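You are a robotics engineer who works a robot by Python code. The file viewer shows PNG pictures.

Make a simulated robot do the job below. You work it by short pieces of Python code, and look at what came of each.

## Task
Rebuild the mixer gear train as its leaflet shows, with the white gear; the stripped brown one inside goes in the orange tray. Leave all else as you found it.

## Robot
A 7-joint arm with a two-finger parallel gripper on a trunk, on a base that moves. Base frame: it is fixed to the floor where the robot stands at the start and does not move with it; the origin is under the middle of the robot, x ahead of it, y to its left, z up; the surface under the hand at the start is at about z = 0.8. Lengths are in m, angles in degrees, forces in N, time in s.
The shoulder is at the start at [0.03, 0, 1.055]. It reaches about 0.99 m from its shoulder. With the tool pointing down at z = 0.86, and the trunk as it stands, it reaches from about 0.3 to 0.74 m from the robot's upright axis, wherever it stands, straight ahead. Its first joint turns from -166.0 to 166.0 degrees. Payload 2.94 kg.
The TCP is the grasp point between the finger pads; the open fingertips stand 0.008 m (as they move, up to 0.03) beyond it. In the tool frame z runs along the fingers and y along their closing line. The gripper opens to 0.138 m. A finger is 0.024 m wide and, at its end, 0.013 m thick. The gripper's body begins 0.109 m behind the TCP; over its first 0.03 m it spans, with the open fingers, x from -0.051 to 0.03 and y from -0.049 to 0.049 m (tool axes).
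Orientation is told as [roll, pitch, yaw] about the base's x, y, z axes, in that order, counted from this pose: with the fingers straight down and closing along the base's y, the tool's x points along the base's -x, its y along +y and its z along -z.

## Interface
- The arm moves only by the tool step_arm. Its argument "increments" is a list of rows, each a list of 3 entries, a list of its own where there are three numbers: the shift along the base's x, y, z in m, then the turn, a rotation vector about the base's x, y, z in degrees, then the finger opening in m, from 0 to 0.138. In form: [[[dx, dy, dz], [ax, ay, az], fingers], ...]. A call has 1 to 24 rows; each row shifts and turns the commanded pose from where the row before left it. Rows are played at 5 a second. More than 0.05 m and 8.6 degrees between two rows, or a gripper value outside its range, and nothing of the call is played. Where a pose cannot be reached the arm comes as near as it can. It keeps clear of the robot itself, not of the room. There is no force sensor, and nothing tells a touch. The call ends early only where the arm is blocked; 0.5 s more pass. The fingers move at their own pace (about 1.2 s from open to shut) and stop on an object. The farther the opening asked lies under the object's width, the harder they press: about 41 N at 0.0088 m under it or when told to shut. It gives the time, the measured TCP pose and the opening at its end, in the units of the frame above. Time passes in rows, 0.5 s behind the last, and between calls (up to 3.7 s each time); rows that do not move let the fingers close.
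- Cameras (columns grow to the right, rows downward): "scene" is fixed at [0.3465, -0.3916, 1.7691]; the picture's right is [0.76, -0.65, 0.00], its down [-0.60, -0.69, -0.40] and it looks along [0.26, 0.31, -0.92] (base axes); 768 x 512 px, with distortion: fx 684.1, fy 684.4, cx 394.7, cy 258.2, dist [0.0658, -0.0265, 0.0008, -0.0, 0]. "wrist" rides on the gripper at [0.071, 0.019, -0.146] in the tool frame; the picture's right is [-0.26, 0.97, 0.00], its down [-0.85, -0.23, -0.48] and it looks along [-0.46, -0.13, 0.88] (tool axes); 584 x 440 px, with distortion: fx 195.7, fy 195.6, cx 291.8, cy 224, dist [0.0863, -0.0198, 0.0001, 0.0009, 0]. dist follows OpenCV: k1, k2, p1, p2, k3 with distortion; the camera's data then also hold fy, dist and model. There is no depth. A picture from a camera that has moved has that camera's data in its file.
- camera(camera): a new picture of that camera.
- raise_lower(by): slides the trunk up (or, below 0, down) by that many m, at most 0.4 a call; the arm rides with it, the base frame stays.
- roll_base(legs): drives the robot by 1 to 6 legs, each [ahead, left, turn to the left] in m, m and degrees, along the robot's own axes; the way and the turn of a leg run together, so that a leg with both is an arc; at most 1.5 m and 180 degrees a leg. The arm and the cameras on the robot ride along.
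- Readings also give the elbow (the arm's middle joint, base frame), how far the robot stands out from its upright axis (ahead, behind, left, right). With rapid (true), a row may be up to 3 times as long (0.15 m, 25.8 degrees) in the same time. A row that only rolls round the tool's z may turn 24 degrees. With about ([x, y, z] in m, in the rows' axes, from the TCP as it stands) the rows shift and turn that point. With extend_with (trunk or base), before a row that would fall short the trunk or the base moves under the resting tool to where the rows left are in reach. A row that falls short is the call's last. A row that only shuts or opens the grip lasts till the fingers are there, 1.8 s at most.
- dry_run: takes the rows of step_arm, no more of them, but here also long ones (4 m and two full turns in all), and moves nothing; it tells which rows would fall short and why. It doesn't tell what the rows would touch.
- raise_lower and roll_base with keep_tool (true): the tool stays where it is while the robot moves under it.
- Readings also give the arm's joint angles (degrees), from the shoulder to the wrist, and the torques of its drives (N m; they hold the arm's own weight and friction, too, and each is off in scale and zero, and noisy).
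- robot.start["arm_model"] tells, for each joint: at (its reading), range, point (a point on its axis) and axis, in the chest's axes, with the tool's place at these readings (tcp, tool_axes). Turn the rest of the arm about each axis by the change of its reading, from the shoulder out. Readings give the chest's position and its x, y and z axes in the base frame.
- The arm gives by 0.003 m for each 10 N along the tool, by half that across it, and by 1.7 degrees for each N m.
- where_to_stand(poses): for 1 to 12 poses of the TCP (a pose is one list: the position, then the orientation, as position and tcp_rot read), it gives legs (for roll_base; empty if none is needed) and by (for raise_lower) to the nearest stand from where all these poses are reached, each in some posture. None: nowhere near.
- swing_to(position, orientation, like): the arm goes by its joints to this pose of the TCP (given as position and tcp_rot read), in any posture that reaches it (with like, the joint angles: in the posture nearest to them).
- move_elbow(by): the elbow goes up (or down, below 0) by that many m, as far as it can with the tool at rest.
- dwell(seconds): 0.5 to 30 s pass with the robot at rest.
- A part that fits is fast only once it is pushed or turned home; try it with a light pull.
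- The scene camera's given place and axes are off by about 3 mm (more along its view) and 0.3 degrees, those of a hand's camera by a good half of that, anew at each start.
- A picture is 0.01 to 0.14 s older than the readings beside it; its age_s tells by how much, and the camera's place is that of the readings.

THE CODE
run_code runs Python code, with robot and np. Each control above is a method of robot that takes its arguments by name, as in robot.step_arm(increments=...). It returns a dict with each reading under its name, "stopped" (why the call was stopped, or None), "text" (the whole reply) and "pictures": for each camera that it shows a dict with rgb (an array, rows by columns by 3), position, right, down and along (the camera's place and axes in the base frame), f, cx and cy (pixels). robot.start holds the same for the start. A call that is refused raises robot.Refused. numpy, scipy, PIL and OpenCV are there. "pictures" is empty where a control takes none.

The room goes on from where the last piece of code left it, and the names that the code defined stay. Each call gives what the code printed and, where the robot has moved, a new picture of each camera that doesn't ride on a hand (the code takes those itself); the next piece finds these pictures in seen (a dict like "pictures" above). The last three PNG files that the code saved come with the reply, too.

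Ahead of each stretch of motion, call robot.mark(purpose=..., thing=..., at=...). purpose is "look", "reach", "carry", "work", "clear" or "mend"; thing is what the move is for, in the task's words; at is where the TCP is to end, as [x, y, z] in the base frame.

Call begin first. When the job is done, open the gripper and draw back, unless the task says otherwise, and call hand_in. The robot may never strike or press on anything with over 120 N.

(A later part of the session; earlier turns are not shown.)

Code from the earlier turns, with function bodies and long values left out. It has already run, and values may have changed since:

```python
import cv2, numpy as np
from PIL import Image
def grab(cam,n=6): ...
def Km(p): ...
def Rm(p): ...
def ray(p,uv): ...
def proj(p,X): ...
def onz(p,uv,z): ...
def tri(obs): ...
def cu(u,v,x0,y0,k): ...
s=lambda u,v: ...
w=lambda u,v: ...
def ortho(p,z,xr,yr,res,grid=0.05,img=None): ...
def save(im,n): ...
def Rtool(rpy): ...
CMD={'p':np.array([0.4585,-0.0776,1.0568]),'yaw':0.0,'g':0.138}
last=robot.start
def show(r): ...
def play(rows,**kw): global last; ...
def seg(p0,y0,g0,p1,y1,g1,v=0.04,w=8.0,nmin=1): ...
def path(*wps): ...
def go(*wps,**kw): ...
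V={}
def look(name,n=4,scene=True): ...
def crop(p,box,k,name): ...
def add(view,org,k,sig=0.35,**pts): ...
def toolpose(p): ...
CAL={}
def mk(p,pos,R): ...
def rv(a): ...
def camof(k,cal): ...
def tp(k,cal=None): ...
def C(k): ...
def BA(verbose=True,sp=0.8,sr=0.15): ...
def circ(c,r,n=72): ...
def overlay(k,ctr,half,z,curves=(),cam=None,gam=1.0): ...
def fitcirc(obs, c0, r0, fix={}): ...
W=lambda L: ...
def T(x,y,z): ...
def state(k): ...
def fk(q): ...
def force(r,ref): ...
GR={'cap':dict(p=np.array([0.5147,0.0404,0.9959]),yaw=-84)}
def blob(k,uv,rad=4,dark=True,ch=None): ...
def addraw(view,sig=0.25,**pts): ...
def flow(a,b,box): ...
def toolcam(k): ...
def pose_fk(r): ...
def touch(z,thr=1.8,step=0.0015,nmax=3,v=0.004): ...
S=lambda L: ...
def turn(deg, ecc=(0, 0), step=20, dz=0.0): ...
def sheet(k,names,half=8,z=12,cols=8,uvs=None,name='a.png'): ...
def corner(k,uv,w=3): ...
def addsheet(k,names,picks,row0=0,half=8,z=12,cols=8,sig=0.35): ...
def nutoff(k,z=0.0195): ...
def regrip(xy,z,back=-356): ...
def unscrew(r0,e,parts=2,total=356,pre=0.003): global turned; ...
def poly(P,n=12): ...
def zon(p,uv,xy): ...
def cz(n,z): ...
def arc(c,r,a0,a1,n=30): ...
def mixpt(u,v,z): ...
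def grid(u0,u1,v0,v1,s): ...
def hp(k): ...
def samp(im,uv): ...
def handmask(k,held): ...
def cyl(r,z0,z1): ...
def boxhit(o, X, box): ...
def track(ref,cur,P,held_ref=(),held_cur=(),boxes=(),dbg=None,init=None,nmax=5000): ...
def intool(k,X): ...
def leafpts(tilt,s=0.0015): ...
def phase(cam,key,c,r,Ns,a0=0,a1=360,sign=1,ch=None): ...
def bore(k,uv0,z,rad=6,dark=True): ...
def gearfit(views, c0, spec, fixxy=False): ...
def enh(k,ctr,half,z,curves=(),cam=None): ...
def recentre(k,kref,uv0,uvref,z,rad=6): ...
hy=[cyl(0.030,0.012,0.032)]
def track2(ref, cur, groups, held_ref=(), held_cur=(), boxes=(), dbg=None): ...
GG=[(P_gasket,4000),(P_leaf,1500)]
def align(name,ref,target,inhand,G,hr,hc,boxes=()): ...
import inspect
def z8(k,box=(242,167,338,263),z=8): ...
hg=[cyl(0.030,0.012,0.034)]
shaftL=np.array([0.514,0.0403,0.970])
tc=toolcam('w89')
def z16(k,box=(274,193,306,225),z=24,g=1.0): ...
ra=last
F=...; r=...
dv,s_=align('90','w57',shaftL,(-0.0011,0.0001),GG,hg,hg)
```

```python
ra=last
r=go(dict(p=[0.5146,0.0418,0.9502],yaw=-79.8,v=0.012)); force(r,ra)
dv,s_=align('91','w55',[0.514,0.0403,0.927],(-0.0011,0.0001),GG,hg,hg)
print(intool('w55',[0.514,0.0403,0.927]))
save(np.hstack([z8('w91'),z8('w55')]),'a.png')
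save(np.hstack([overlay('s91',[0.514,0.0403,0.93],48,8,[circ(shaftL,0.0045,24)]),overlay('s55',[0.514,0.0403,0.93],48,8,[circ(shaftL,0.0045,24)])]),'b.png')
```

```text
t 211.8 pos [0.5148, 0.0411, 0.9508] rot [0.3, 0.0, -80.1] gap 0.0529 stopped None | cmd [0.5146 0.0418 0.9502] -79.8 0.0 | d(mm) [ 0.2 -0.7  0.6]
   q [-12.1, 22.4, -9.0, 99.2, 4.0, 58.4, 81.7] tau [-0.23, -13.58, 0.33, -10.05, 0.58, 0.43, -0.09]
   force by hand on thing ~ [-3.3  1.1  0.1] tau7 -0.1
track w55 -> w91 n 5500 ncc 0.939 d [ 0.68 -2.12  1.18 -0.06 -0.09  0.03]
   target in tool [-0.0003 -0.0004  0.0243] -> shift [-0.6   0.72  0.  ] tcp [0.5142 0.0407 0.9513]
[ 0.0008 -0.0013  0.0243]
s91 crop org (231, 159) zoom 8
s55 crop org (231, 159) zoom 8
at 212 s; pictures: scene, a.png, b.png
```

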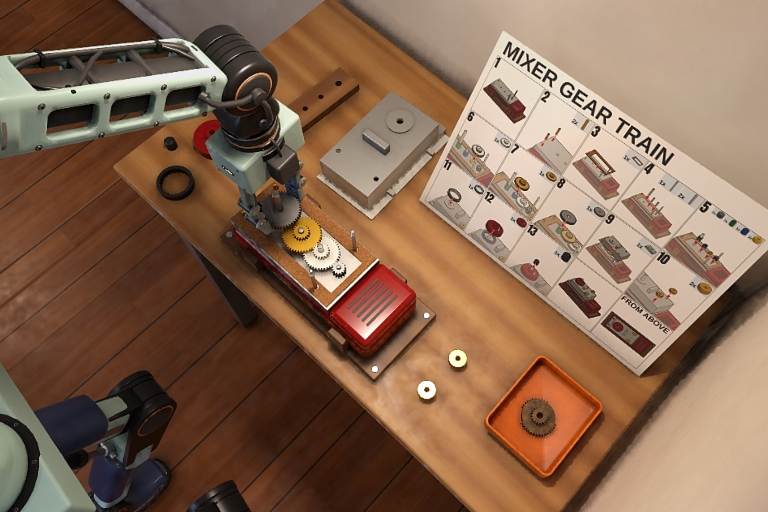

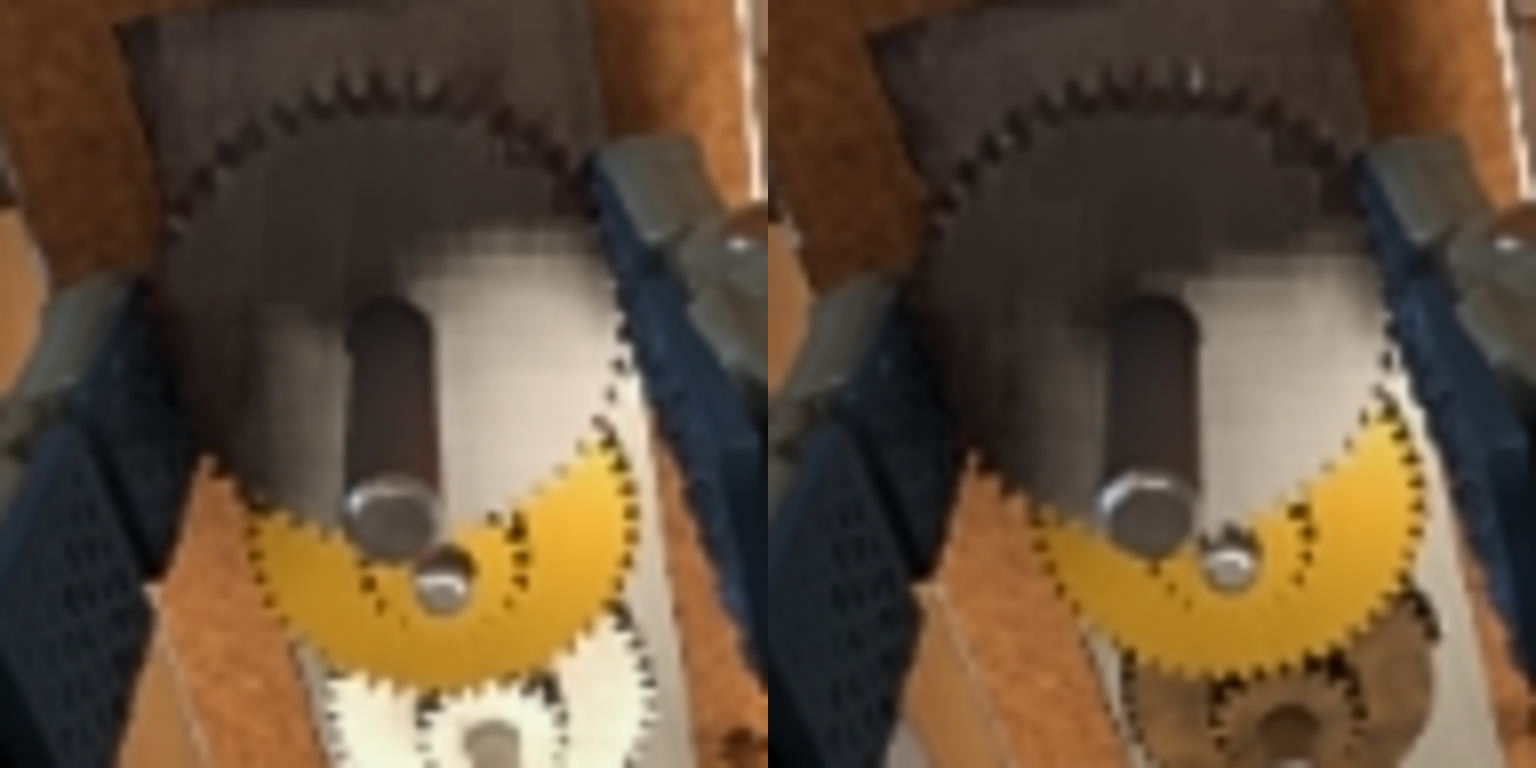

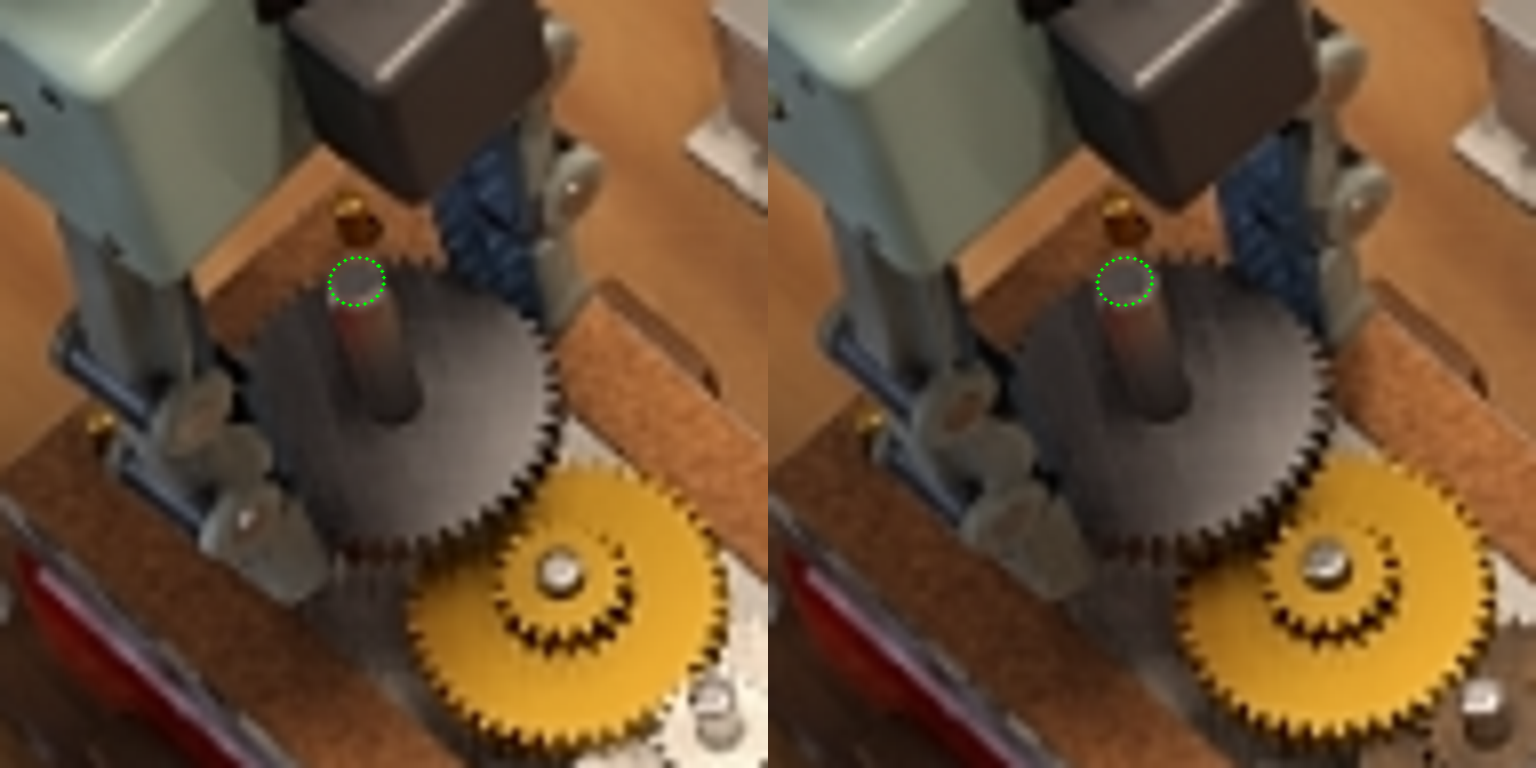

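```python
ra=last
r=go(dict(p=[0.5145,0.0420,0.9425],v=0.004)); F=force(r,ra)
for i in range(4):
    if F[2]<-5: break
    r=go(dict(d=[0,0,-0.002])); F=force(r,ra)
dv,s_=align('92','w54',[0.514,0.0403,0.916],(-0.0011,0.0001),GG,hg,hg)
print(intool('w54',[0.514,0.0403,0.916]))
save(np.hstack([z8('w92'),z8('w54')]),'a.png')
save(np.hstack([overlay('s92',[0.514,0.0403,0.93],48,8,[circ(shaftL,0.0045,24)]),overlay('s54',[0.514,0.0403,0.93],48,8,[circ(shaftL,0.0045,24)])]),'b.png')
```

```text
t 212.5 pos [0.513, 0.0407, 0.9426] rot [0.3, -0.1, -79.5] gap 0.0529 stopped None | cmd [0.5145 0.042  0.9425] -79.8 0.0 | d(mm) [-1.5 -1.3  0.1]
   q [-11.9, 22.9, -8.9, 99.8, 4.2, 57.3, 81.1] tau [0.42, -14.14, 0.34, -9.75, 0.15, 0.67, -0.05]
   force by hand on thing ~ [-1.4 -0.9  1.3] tau7 0.04
t 213.0 pos [0.5137, 0.0419, 0.9417] rot [0.2, -0.1, -79.5] gap 0.0529 stopped None | cmd [0.5145 0.042  0.9405] -79.8 0.0 | d(mm) [-0.8 -0.1  1.2]
   q [-11.9, 23.1, -8.9, 99.8, 4.2, 57.2, 81.1] tau [-0.67, -14.29, -0.32, -10.12, 0.44, 0.45, -0.02]
   force by hand on thing ~ [-0.7 -0.3  1.5] tau7 0.07
t 213.5 pos [0.5149, 0.0416, 0.9404] rot [0.1, 0.2, -79.6] gap 0.0529 stopped None | cmd [0.5145 0.042  0.9385] -79.8 0.0 | d(mm) [ 0.4 -0.4  1.9]
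   q [-11.9, 23.3, -8.9, 99.8, 4.2, 57.1, 81.0] tau [0.2, -13.24, 0.2, -10.8, 0.3, 0.2, -0.1]
   force by hand on thing ~ [ 1.9 -0.5 -0.8] tau7 -0.01
t 213.8 pos [0.5149, 0.0416, 0.9404] rot [0.2, 0.1, -79.6] gap 0.0529 stopped None | cmd [0.5145 0.042  0.9365] -79.8 0.0 | d(mm) [ 0.4 -0.4  3.9]
   q [-11.9, 23.3, -8.9, 99.8, 4.3, 57.1, 81.0] tau [-0.17, -10.87, -0.16, -8.94, 0.34, -0.05, -0.06]
   force by hand on thing ~ [ 1.8 -0.6 -6. ] tau7 0.03
track w54 -> w92 n 5500 ncc 0.933 d [ 0.05 -0.93  0.1   0.09 -0.03  0.06]
   target in tool [-0.0011  0.0001  0.0239] -> shift [-0.    0.05  0.  ] tcp [0.5137 0.0413 0.9399]
[0.0005 0.0001 0.0227]
s92 crop org (231, 159) zoom 8
s54 crop org (231, 159) zoom 8
at 214 s; pictures: scene, a.png, b.png
```

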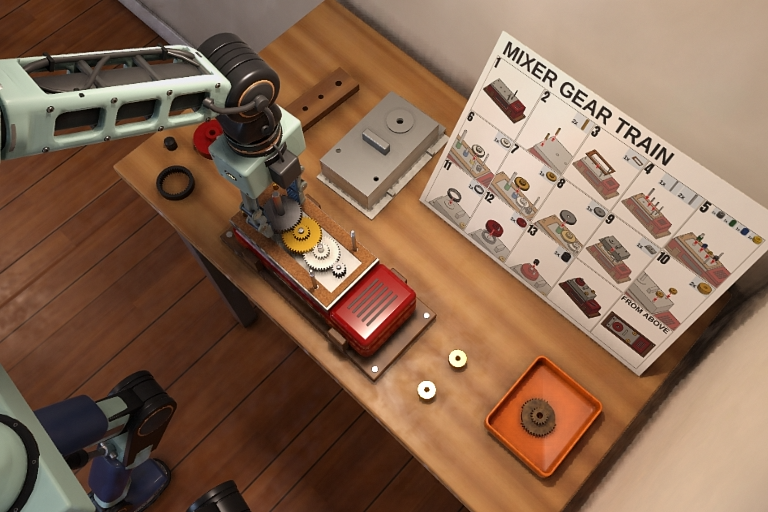

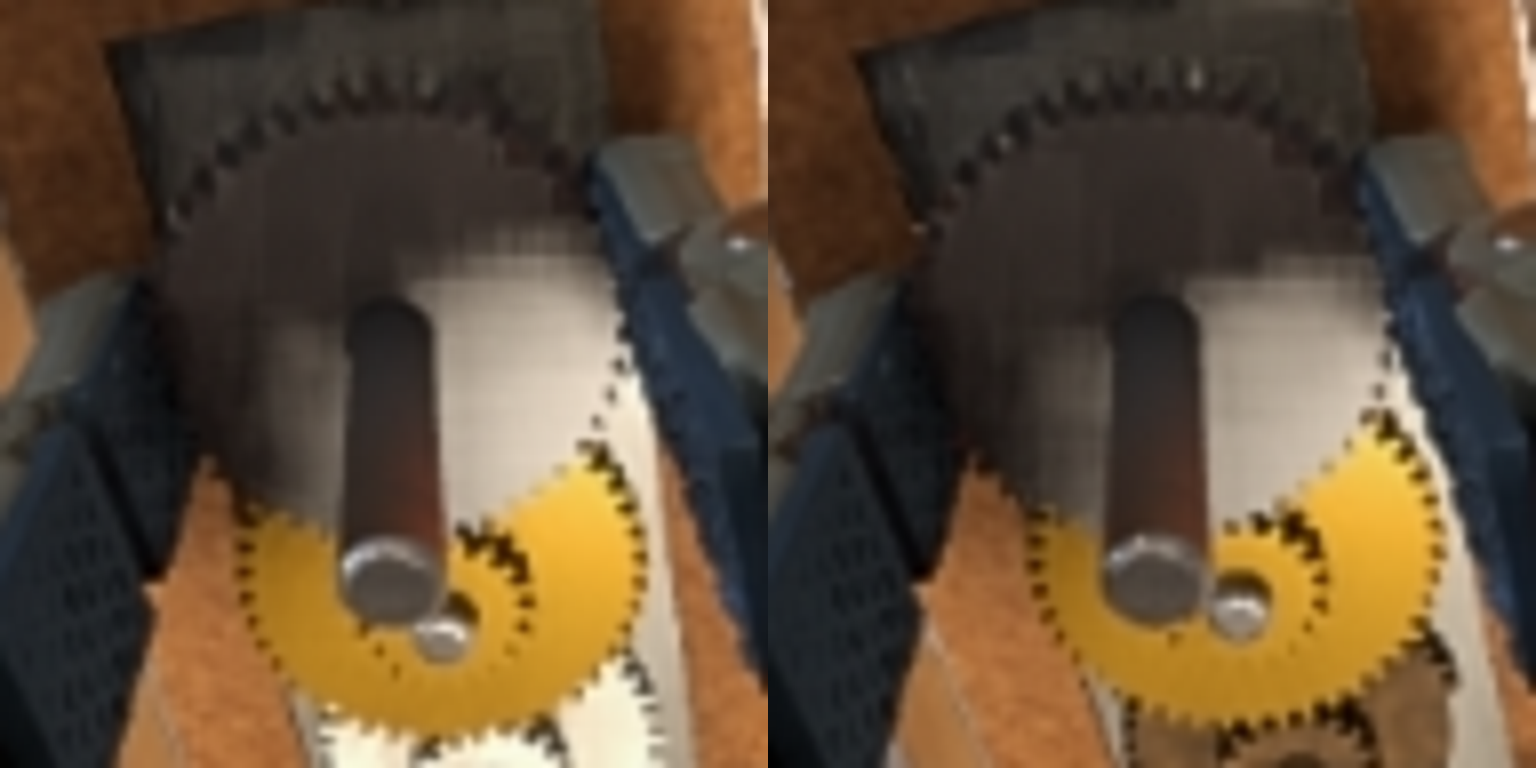

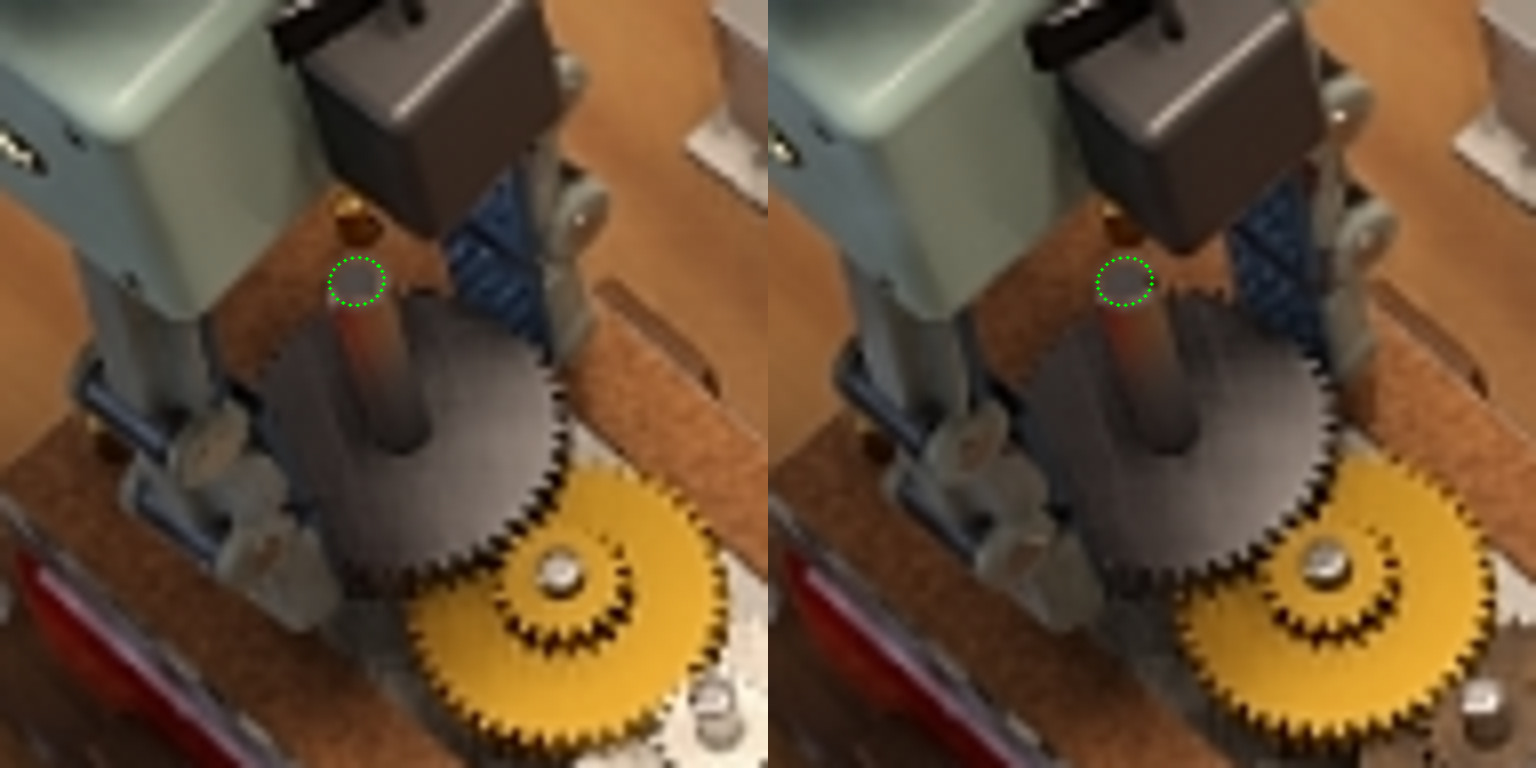

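```python
for k in V:
    if k[0]=='w' and k!='wx' and 'cmd' in V[k] and k[1:].isdigit() and int(k[1:])>=52:
        c=V[k]['cmd']; print(k,c['p'].round(4),round(c['yaw'],1),c['g'],V[k]['gap'], k in CAL)
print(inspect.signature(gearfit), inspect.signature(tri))
def bright(k,uv,rad=3.5): return blob(k,uv,rad,dark=False,ch=2)
for kw,ks in (('w54','s54'),('w55','s55'),('w91','s91'),('w92','s92')):
    X=np.array([0.5177,0.0006,0.919])
    a=bright(kw,proj(C(kw),X)[0],4.5); b=bright(ks,proj(C(ks),X)[0],3.5)
    print(kw,onz(C(kw),a,0.919),onz(C(ks),b,0.919))
```

```text
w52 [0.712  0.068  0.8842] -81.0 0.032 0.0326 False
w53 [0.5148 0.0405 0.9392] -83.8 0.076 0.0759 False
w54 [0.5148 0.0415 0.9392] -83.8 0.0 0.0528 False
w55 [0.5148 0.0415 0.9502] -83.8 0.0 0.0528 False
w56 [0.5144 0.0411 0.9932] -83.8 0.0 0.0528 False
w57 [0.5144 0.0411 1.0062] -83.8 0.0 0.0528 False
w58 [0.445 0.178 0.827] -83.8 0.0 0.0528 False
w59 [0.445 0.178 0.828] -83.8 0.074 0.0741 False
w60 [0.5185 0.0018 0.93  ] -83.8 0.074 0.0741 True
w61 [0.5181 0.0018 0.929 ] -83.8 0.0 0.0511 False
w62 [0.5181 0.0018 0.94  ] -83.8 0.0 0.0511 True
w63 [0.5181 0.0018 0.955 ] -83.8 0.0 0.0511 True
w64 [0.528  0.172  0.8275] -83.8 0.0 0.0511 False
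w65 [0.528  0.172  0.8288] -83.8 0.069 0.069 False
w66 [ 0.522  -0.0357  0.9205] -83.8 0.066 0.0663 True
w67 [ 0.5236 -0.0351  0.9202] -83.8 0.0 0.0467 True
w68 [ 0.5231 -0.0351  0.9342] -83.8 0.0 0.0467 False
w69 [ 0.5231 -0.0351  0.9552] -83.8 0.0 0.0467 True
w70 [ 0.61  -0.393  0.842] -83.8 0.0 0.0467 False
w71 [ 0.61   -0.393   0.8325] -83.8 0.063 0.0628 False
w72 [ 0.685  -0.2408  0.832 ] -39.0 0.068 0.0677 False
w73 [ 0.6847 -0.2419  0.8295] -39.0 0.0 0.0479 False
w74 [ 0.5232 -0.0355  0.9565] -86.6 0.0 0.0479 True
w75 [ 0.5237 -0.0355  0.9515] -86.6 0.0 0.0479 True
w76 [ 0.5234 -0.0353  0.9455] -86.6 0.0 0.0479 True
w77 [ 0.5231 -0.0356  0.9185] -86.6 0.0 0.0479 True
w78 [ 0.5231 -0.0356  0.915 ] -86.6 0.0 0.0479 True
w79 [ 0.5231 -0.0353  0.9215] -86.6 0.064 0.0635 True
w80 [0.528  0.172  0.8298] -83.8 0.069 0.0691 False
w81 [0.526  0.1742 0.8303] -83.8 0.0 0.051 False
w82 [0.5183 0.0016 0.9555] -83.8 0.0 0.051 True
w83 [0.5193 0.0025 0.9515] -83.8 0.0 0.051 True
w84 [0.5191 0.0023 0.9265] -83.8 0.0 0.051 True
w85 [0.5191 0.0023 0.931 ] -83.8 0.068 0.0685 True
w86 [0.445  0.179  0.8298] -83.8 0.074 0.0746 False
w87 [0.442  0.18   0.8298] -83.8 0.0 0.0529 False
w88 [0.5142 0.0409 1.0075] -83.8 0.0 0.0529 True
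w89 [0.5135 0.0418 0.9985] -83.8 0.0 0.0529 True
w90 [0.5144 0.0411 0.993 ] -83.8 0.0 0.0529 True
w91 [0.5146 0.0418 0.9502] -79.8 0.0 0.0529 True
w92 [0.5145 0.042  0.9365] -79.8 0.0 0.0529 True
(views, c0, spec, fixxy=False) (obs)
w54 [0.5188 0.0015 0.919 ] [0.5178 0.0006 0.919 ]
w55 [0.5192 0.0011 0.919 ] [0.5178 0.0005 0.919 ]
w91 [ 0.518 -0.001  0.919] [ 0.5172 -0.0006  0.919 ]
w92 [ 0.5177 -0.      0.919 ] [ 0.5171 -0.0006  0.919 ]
at 214 s; pictures: none, as the robot has not moved
```

```python
robot.mark(purpose='clear',thing='grey gear',at=[0.5145,0.042,0.9405])
go(dict(d=[0,0,0.004]),dict(g=0.072))
robot.mark(purpose='mend',thing='yellow gear',at=[0.5181,0.0018,0.9305])
go(dict(p=[0.5178,0.008,0.938],yaw=-83.8,v=0.02),dict(p=[0.518,0.0008,0.931],g=0.064,v=0.01))
look('93',n=5)
hn=[]
track2('w60','w93',GG,hy,hy)
print(tp('w93')[0],tp('w60')[0],tp('w61')[0])
save(np.hstack([z8('w93'),z8('w61')]),'a.png')
save(np.hstack([overlay('s93',[0.518,0.0016,0.91],48,8),overlay('s61',[0.518,0.0016,0.91],48,8)]),'b.png')
print(GR['yellow'])
```

```text
t 214.5 pos [0.5144, 0.0409, 0.94] rot [0.1, 0.2, -79.6] gap 0.072 stopped None | cmd [0.5145 0.042  0.9405] -79.8 0.072 | d(mm) [-0.1 -1.1 -0.5]
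   q [-11.9, 23.2, -8.9, 99.7, 4.2, 57.2, 81.0] tau [0.34, -13.86, -0.32, -11.35, 0.11, -0.05, -0.02]
t 215.6 pos [0.516, -0.0016, 0.9309] rot [0.1, 0.2, -83.7] gap 0.0639 stopped None | cmd [0.518  0.0008 0.931 ] -83.8 0.064 | d(mm) [-2.  -2.4 -0.1]
   q [-8.3, 24.2, -10.6, 100.1, 5.4, 56.1, 79.3] tau [0.32, -13.87, -0.09, -10.85, 0.18, -0.03, -0.08]
track w60 -> w93 n 5500 ncc 0.927 d [0.29 0.9  0.14 0.01 0.13 0.02]
[ 0.5166 -0.0002  0.9319] [0.5189 0.0025 0.9315] [0.5182 0.0019 0.9303]
s93 crop org (252, 183) zoom 8
s61 crop org (252, 183) zoom 8
{'p': array([0.5181, 0.0018, 0.929 ]), 'yaw': -83.8}
at 216 s; pictures: scene, a.png, b.png
```

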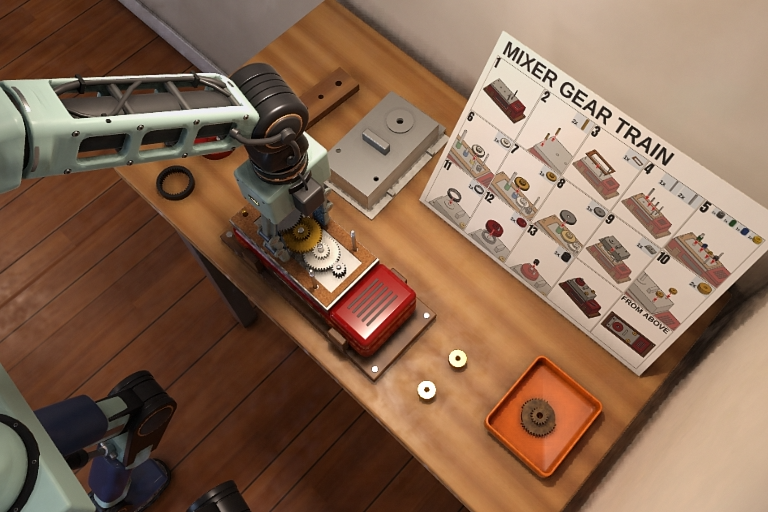

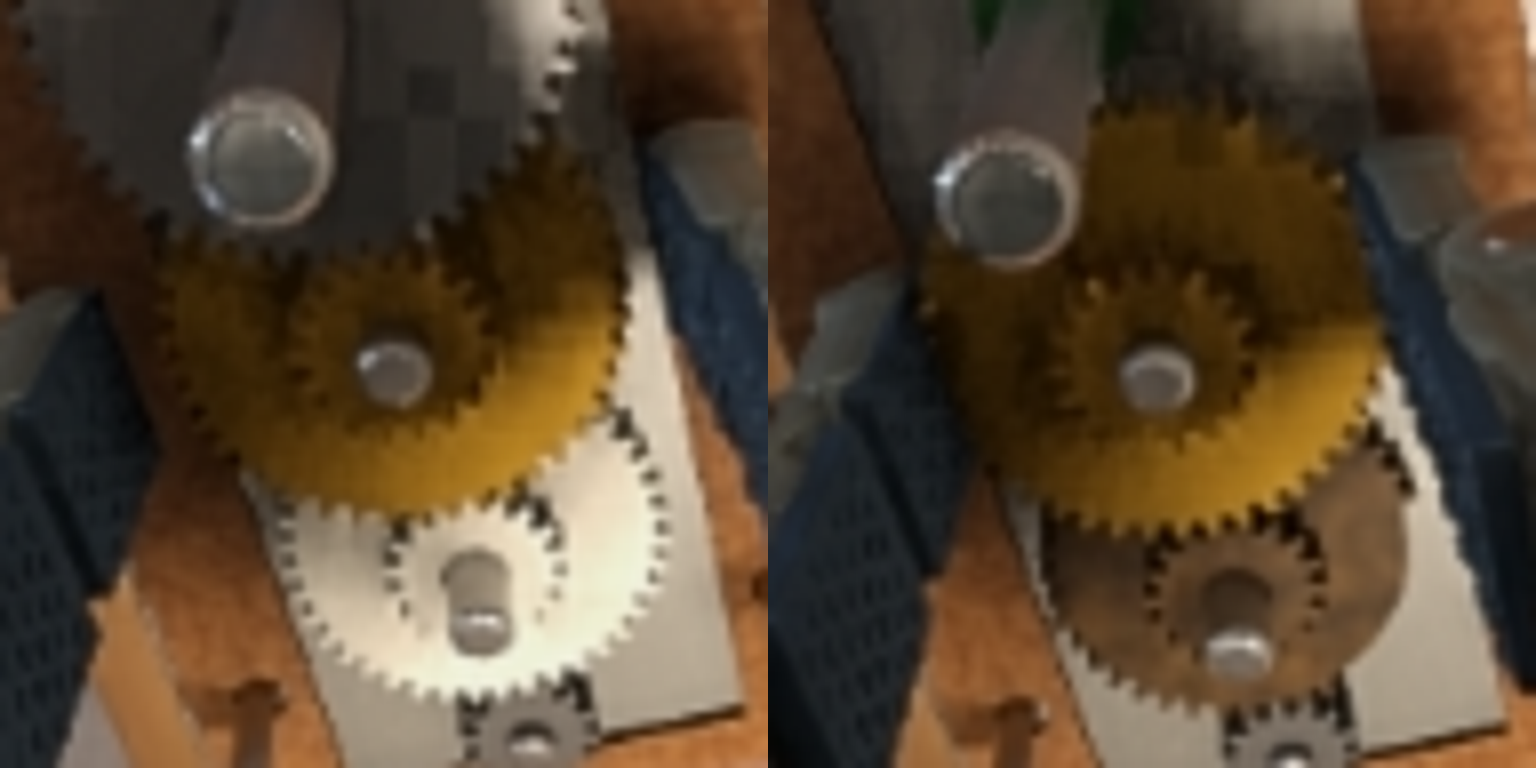

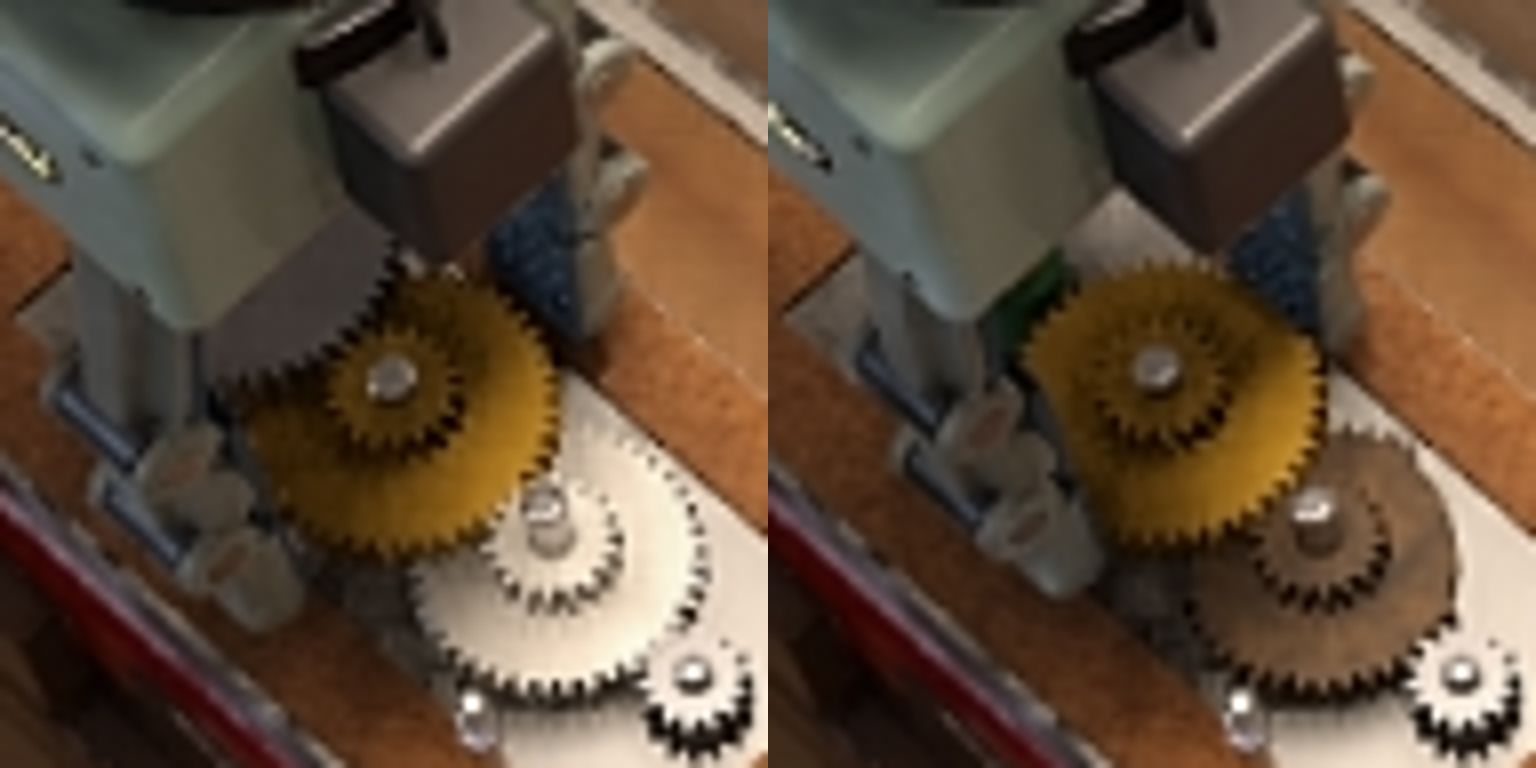

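```python
go(dict(d=[0.0005,0,-0.0005],g=0.056),dict(g=0.046))
ra=last
r=go(dict(d=[0,0.001,0])); force(r,ra)
look('94',n=5); track2('w60','w94',GG,hy,hy)
print(tp('w94')[0],tp('w61')[0])
def sh(k):
    X=np.array([0.5177,0.0006,0.919])
    a=bright('w'+k,proj(C('w'+k),X)[0],5.5); b=bright('s'+k,proj(C('s'+k),X)[0],3.5)
    print(k,'shaft top wrist',onz(C('w'+k),a,0.919),'scene',onz(C('s'+k),b,0.919))
for k in ('60','61','93','94'): sh(k)
save(np.hstack([z8('w94'),z8('w61')]),'a.png')
save(np.hstack([overlay('s94',[0.518,0.0016,0.91],48,8),overlay('s61',[0.518,0.0016,0.91],48,8)]),'b.png')
```

```text
t 216.7 pos [0.5173, 0.0006, 0.9318] rot [0.2, 0.2, -83.7] gap 0.0506 stopped None | cmd [0.5185 0.0008 0.9305] -83.8 0.046 | d(mm) [-1.2 -0.2  1.3]
   q [-8.3, 24.3, -10.6, 100.0, 5.4, 56.1, 79.4] tau [0.37, -12.09, -0.42, -9.79, 0.11, -0.09, -0.07]
t 217.3 pos [0.5177, 0.001, 0.9318] rot [0.1, 0.1, -83.8] gap 0.0506 stopped None | cmd [0.5185 0.0018 0.9305] -83.8 0.046 | d(mm) [-0.8 -0.8  1.3]
   q [-8.4, 24.4, -10.6, 99.8, 5.3, 56.2, 79.6] tau [0.0, -13.42, -0.47, -11.44, 0.26, -0.12, -0.04]
   force by hand on thing ~ [1.3 0.4 2.7] tau7 0.03
track w60 -> w94 n 5500 ncc 0.924 d [-0.03  0.65  0.21  0.07  0.13 -0.07]
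[0.5177 0.0012 0.9321] [0.5182 0.0019 0.9303]
60 shaft top wrist [0.5178 0.0017 0.919 ] scene [0.5177 0.0012 0.919 ]
61 shaft top wrist [0.5188 0.0015 0.919 ] scene [0.5181 0.0016 0.919 ]
93 shaft top wrist [ 0.5173 -0.0006  0.919 ] scene [ 0.5172 -0.0001  0.919 ]
94 shaft top wrist [ 0.518  -0.0003  0.919 ] scene [ 0.5173 -0.0003  0.919 ]
s94 crop org (252, 183) zoom 8
s61 crop org (252, 183) zoom 8
at 217 s; pictures: scene, a.png, b.png
```

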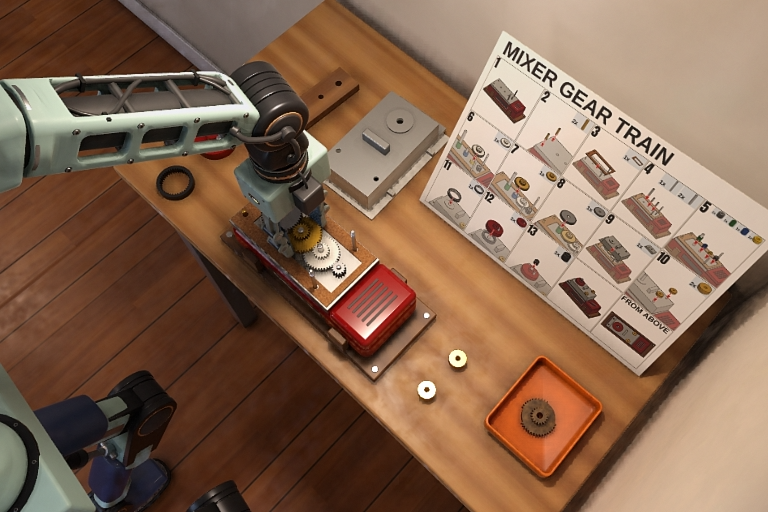

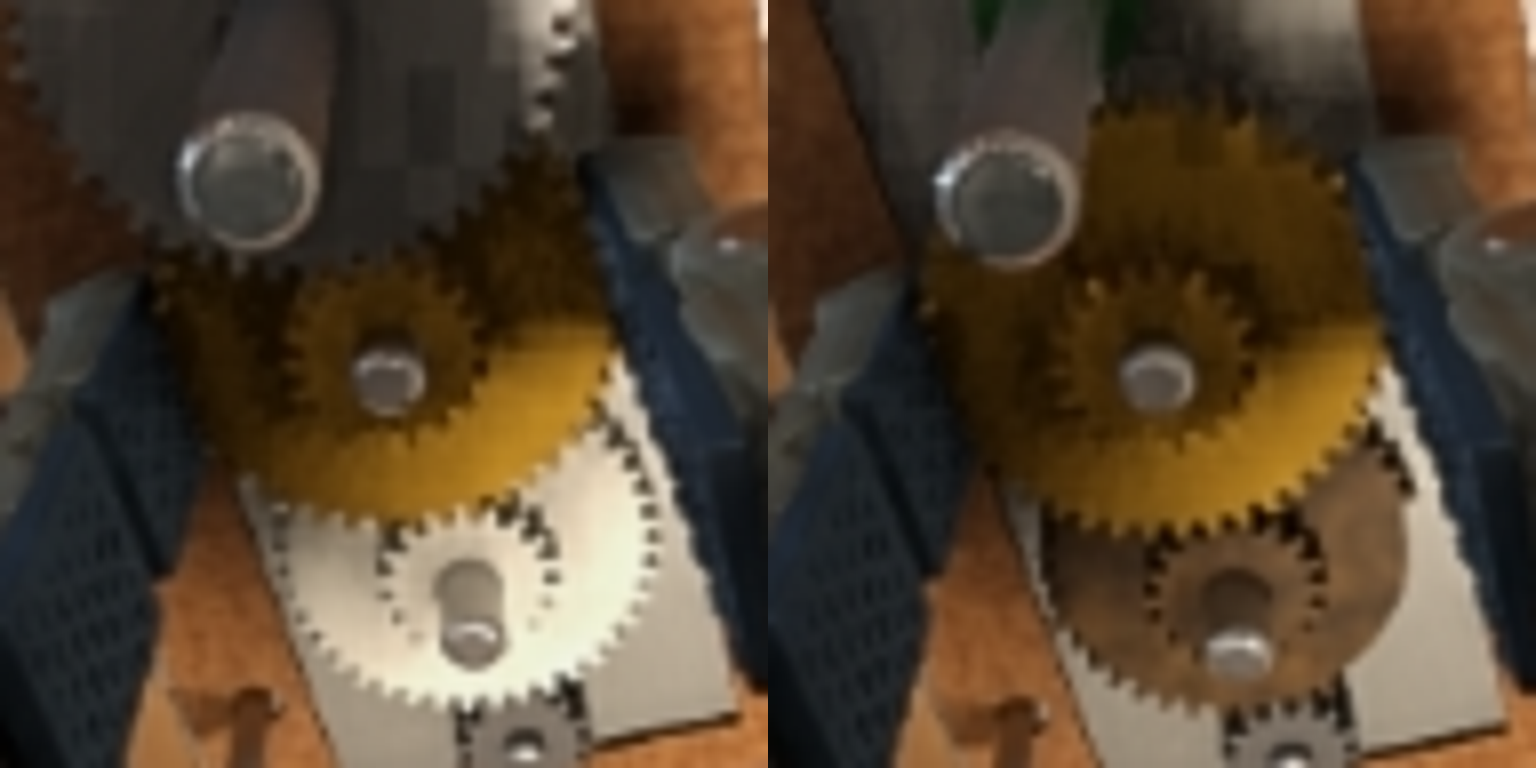

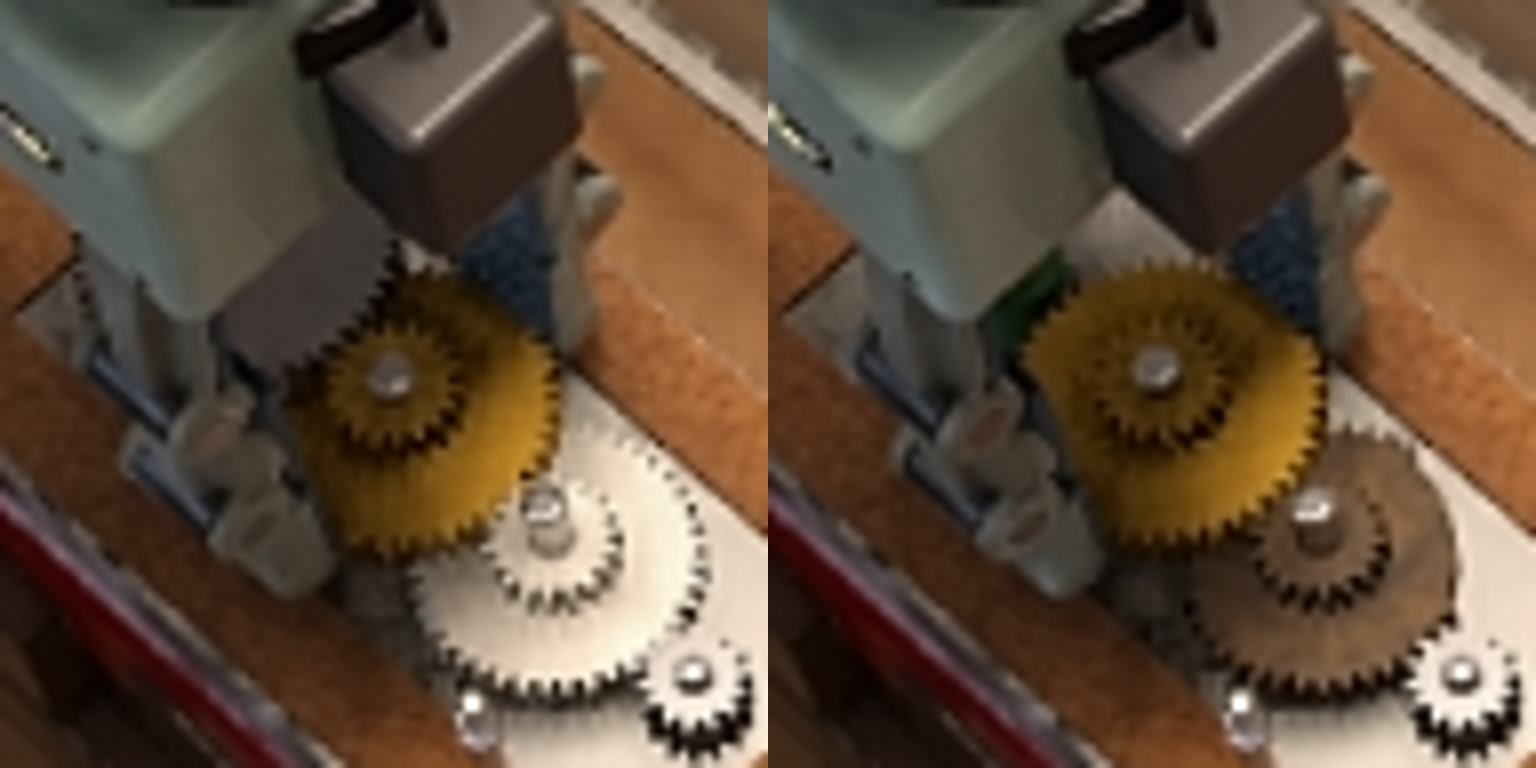

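```python
ra=last
r=go(dict(d=[0.0001,0.0016,0],n=2)); force(r,ra)
look('95',n=5); track2('w60','w95',GG,hy,hy)
print(tp('w95')[0],tp('w61')[0]); sh('95')
save(np.hstack([z8('w95'),z8('w61')]),'a.png')
save(np.hstack([overlay('s95',[0.518,0.0016,0.91],48,8),overlay('s61',[0.518,0.0016,0.91],48,8)]),'b.png')
```

```text
t 217.9 pos [0.5183, 0.0034, 0.9304] rot [0.2, -0.1, -83.8] gap 0.0506 stopped None | cmd [0.5186 0.0034 0.9305] -83.8 0.046 | d(mm) [-0.3 -0.  -0.1]
   q [-8.8, 24.4, -10.6, 99.9, 5.2, 56.0, 80.0] tau [-0.46, -13.12, 0.21, -9.15, 0.49, 0.14, -0.04]
   force by hand on thing ~ [-3.6  1.1 -0.5] tau7 0.0
track w60 -> w95 n 5500 ncc 0.925 d [-0.79 -0.55  0.56  0.13  0.16 -0.07]
[0.518  0.0036 0.9322] [0.5182 0.0019 0.9303]
95 shaft top wrist [0.5181 0.0032 0.919 ] scene [0.5175 0.0024 0.919 ]
s95 crop org (252, 183) zoom 8
s61 crop org (252, 183) zoom 8
at 218 s; pictures: scene, a.png, b.png
```

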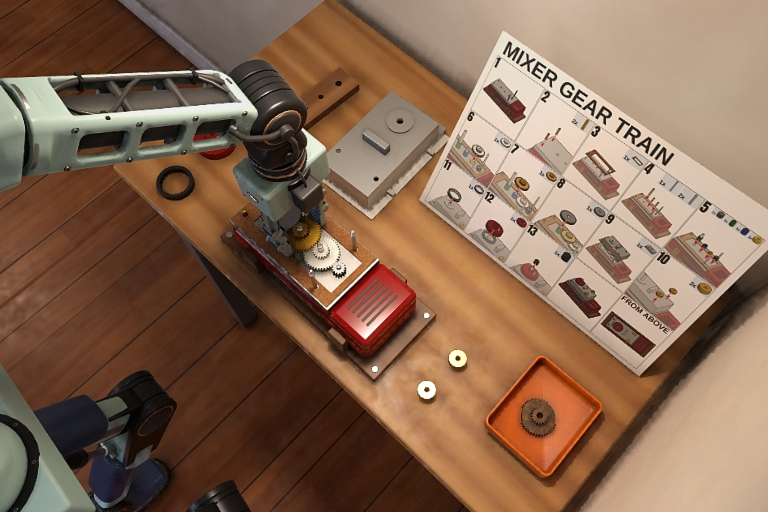

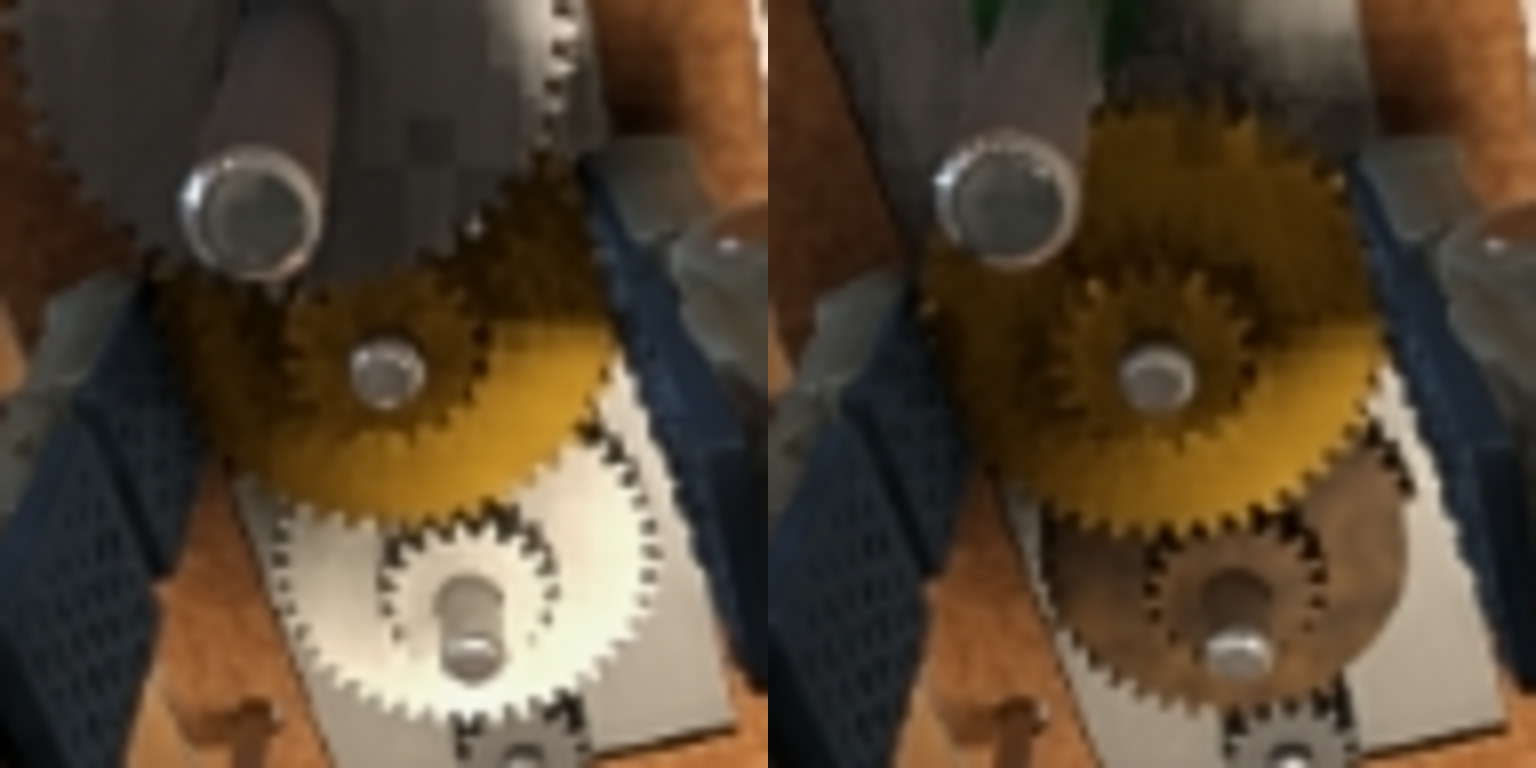

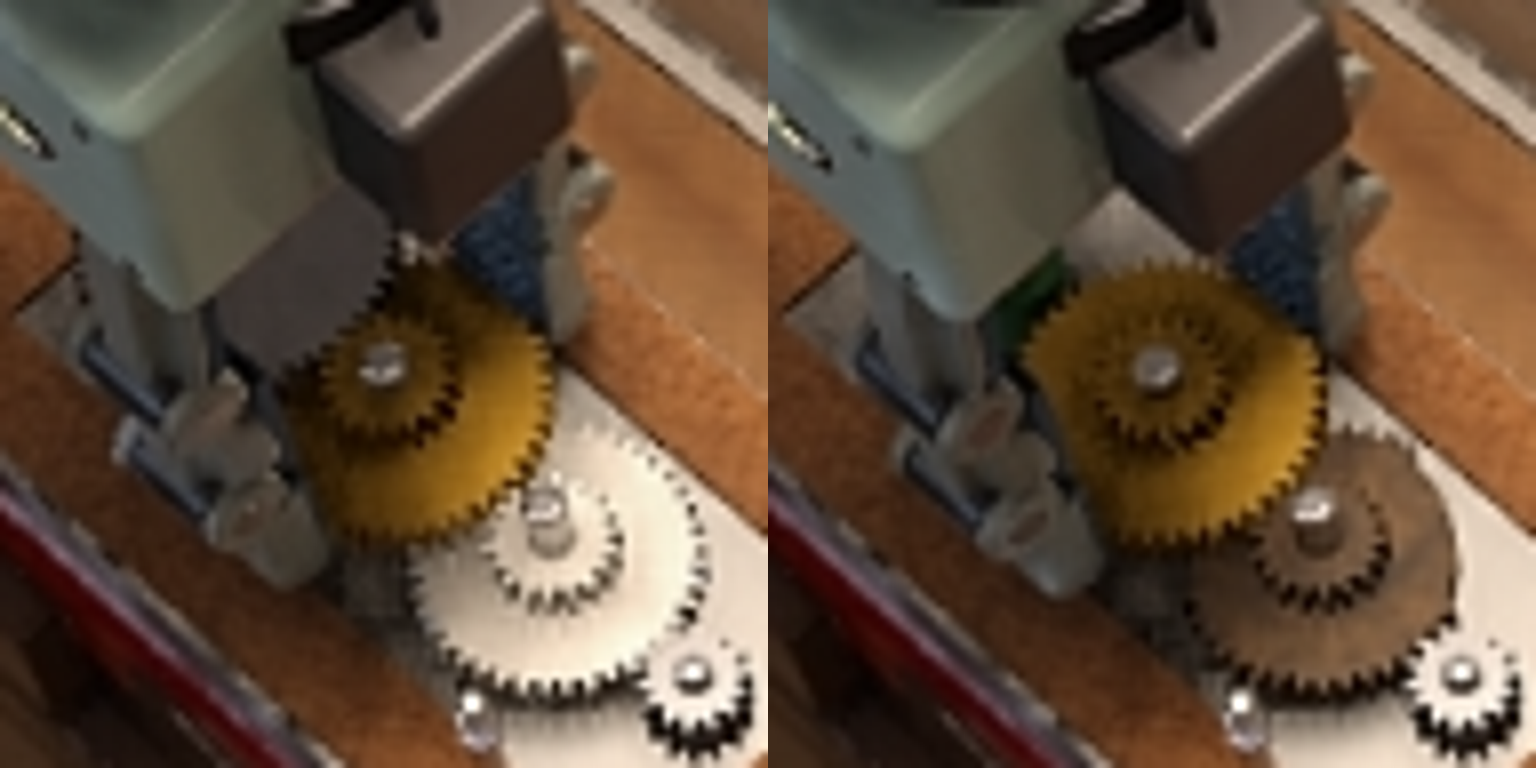

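```python
ra=last
r=go(dict(d=[0.0,-0.0006,0],n=1)); force(r,ra)
look('96',n=5); track2('w60','w96',GG,hy,hy)
print(tp('w96')[0],tp('w61')[0]); sh('96')
save(np.hstack([z8('w96'),z8('w61')]),'a.png')
save(np.hstack([overlay('s96',[0.518,0.0016,0.91],48,8),overlay('s61',[0.518,0.0016,0.91],48,8)]),'b.png')
```

```text
t 218.2 pos [0.5182, 0.0034, 0.9304] rot [0.3, 0.0, -83.7] gap 0.0506 stopped None | cmd [0.5186 0.0028 0.9305] -83.8 0.046 | d(mm) [-0.4  0.6 -0.1]
   q [-8.7, 24.3, -10.6, 99.9, 5.3, 56.0, 79.8] tau [0.51, -12.59, -0.15, -8.65, 0.11, 0.29, -0.08]
   force by hand on thing ~ [-0.5 -1.4 -0.9] tau7 -0.04
track w60 -> w96 n 5500 ncc 0.924 d [-0.76 -0.53  0.58  0.06  0.15 -0.08]
[0.518  0.0037 0.9322] [0.5182 0.0019 0.9303]
96 shaft top wrist [0.518  0.0033 0.919 ] scene [0.5168 0.0032 0.919 ]
s96 crop org (252, 183) zoom 8
s61 crop org (252, 183) zoom 8
at 218 s; pictures: scene, a.png, b.png
```

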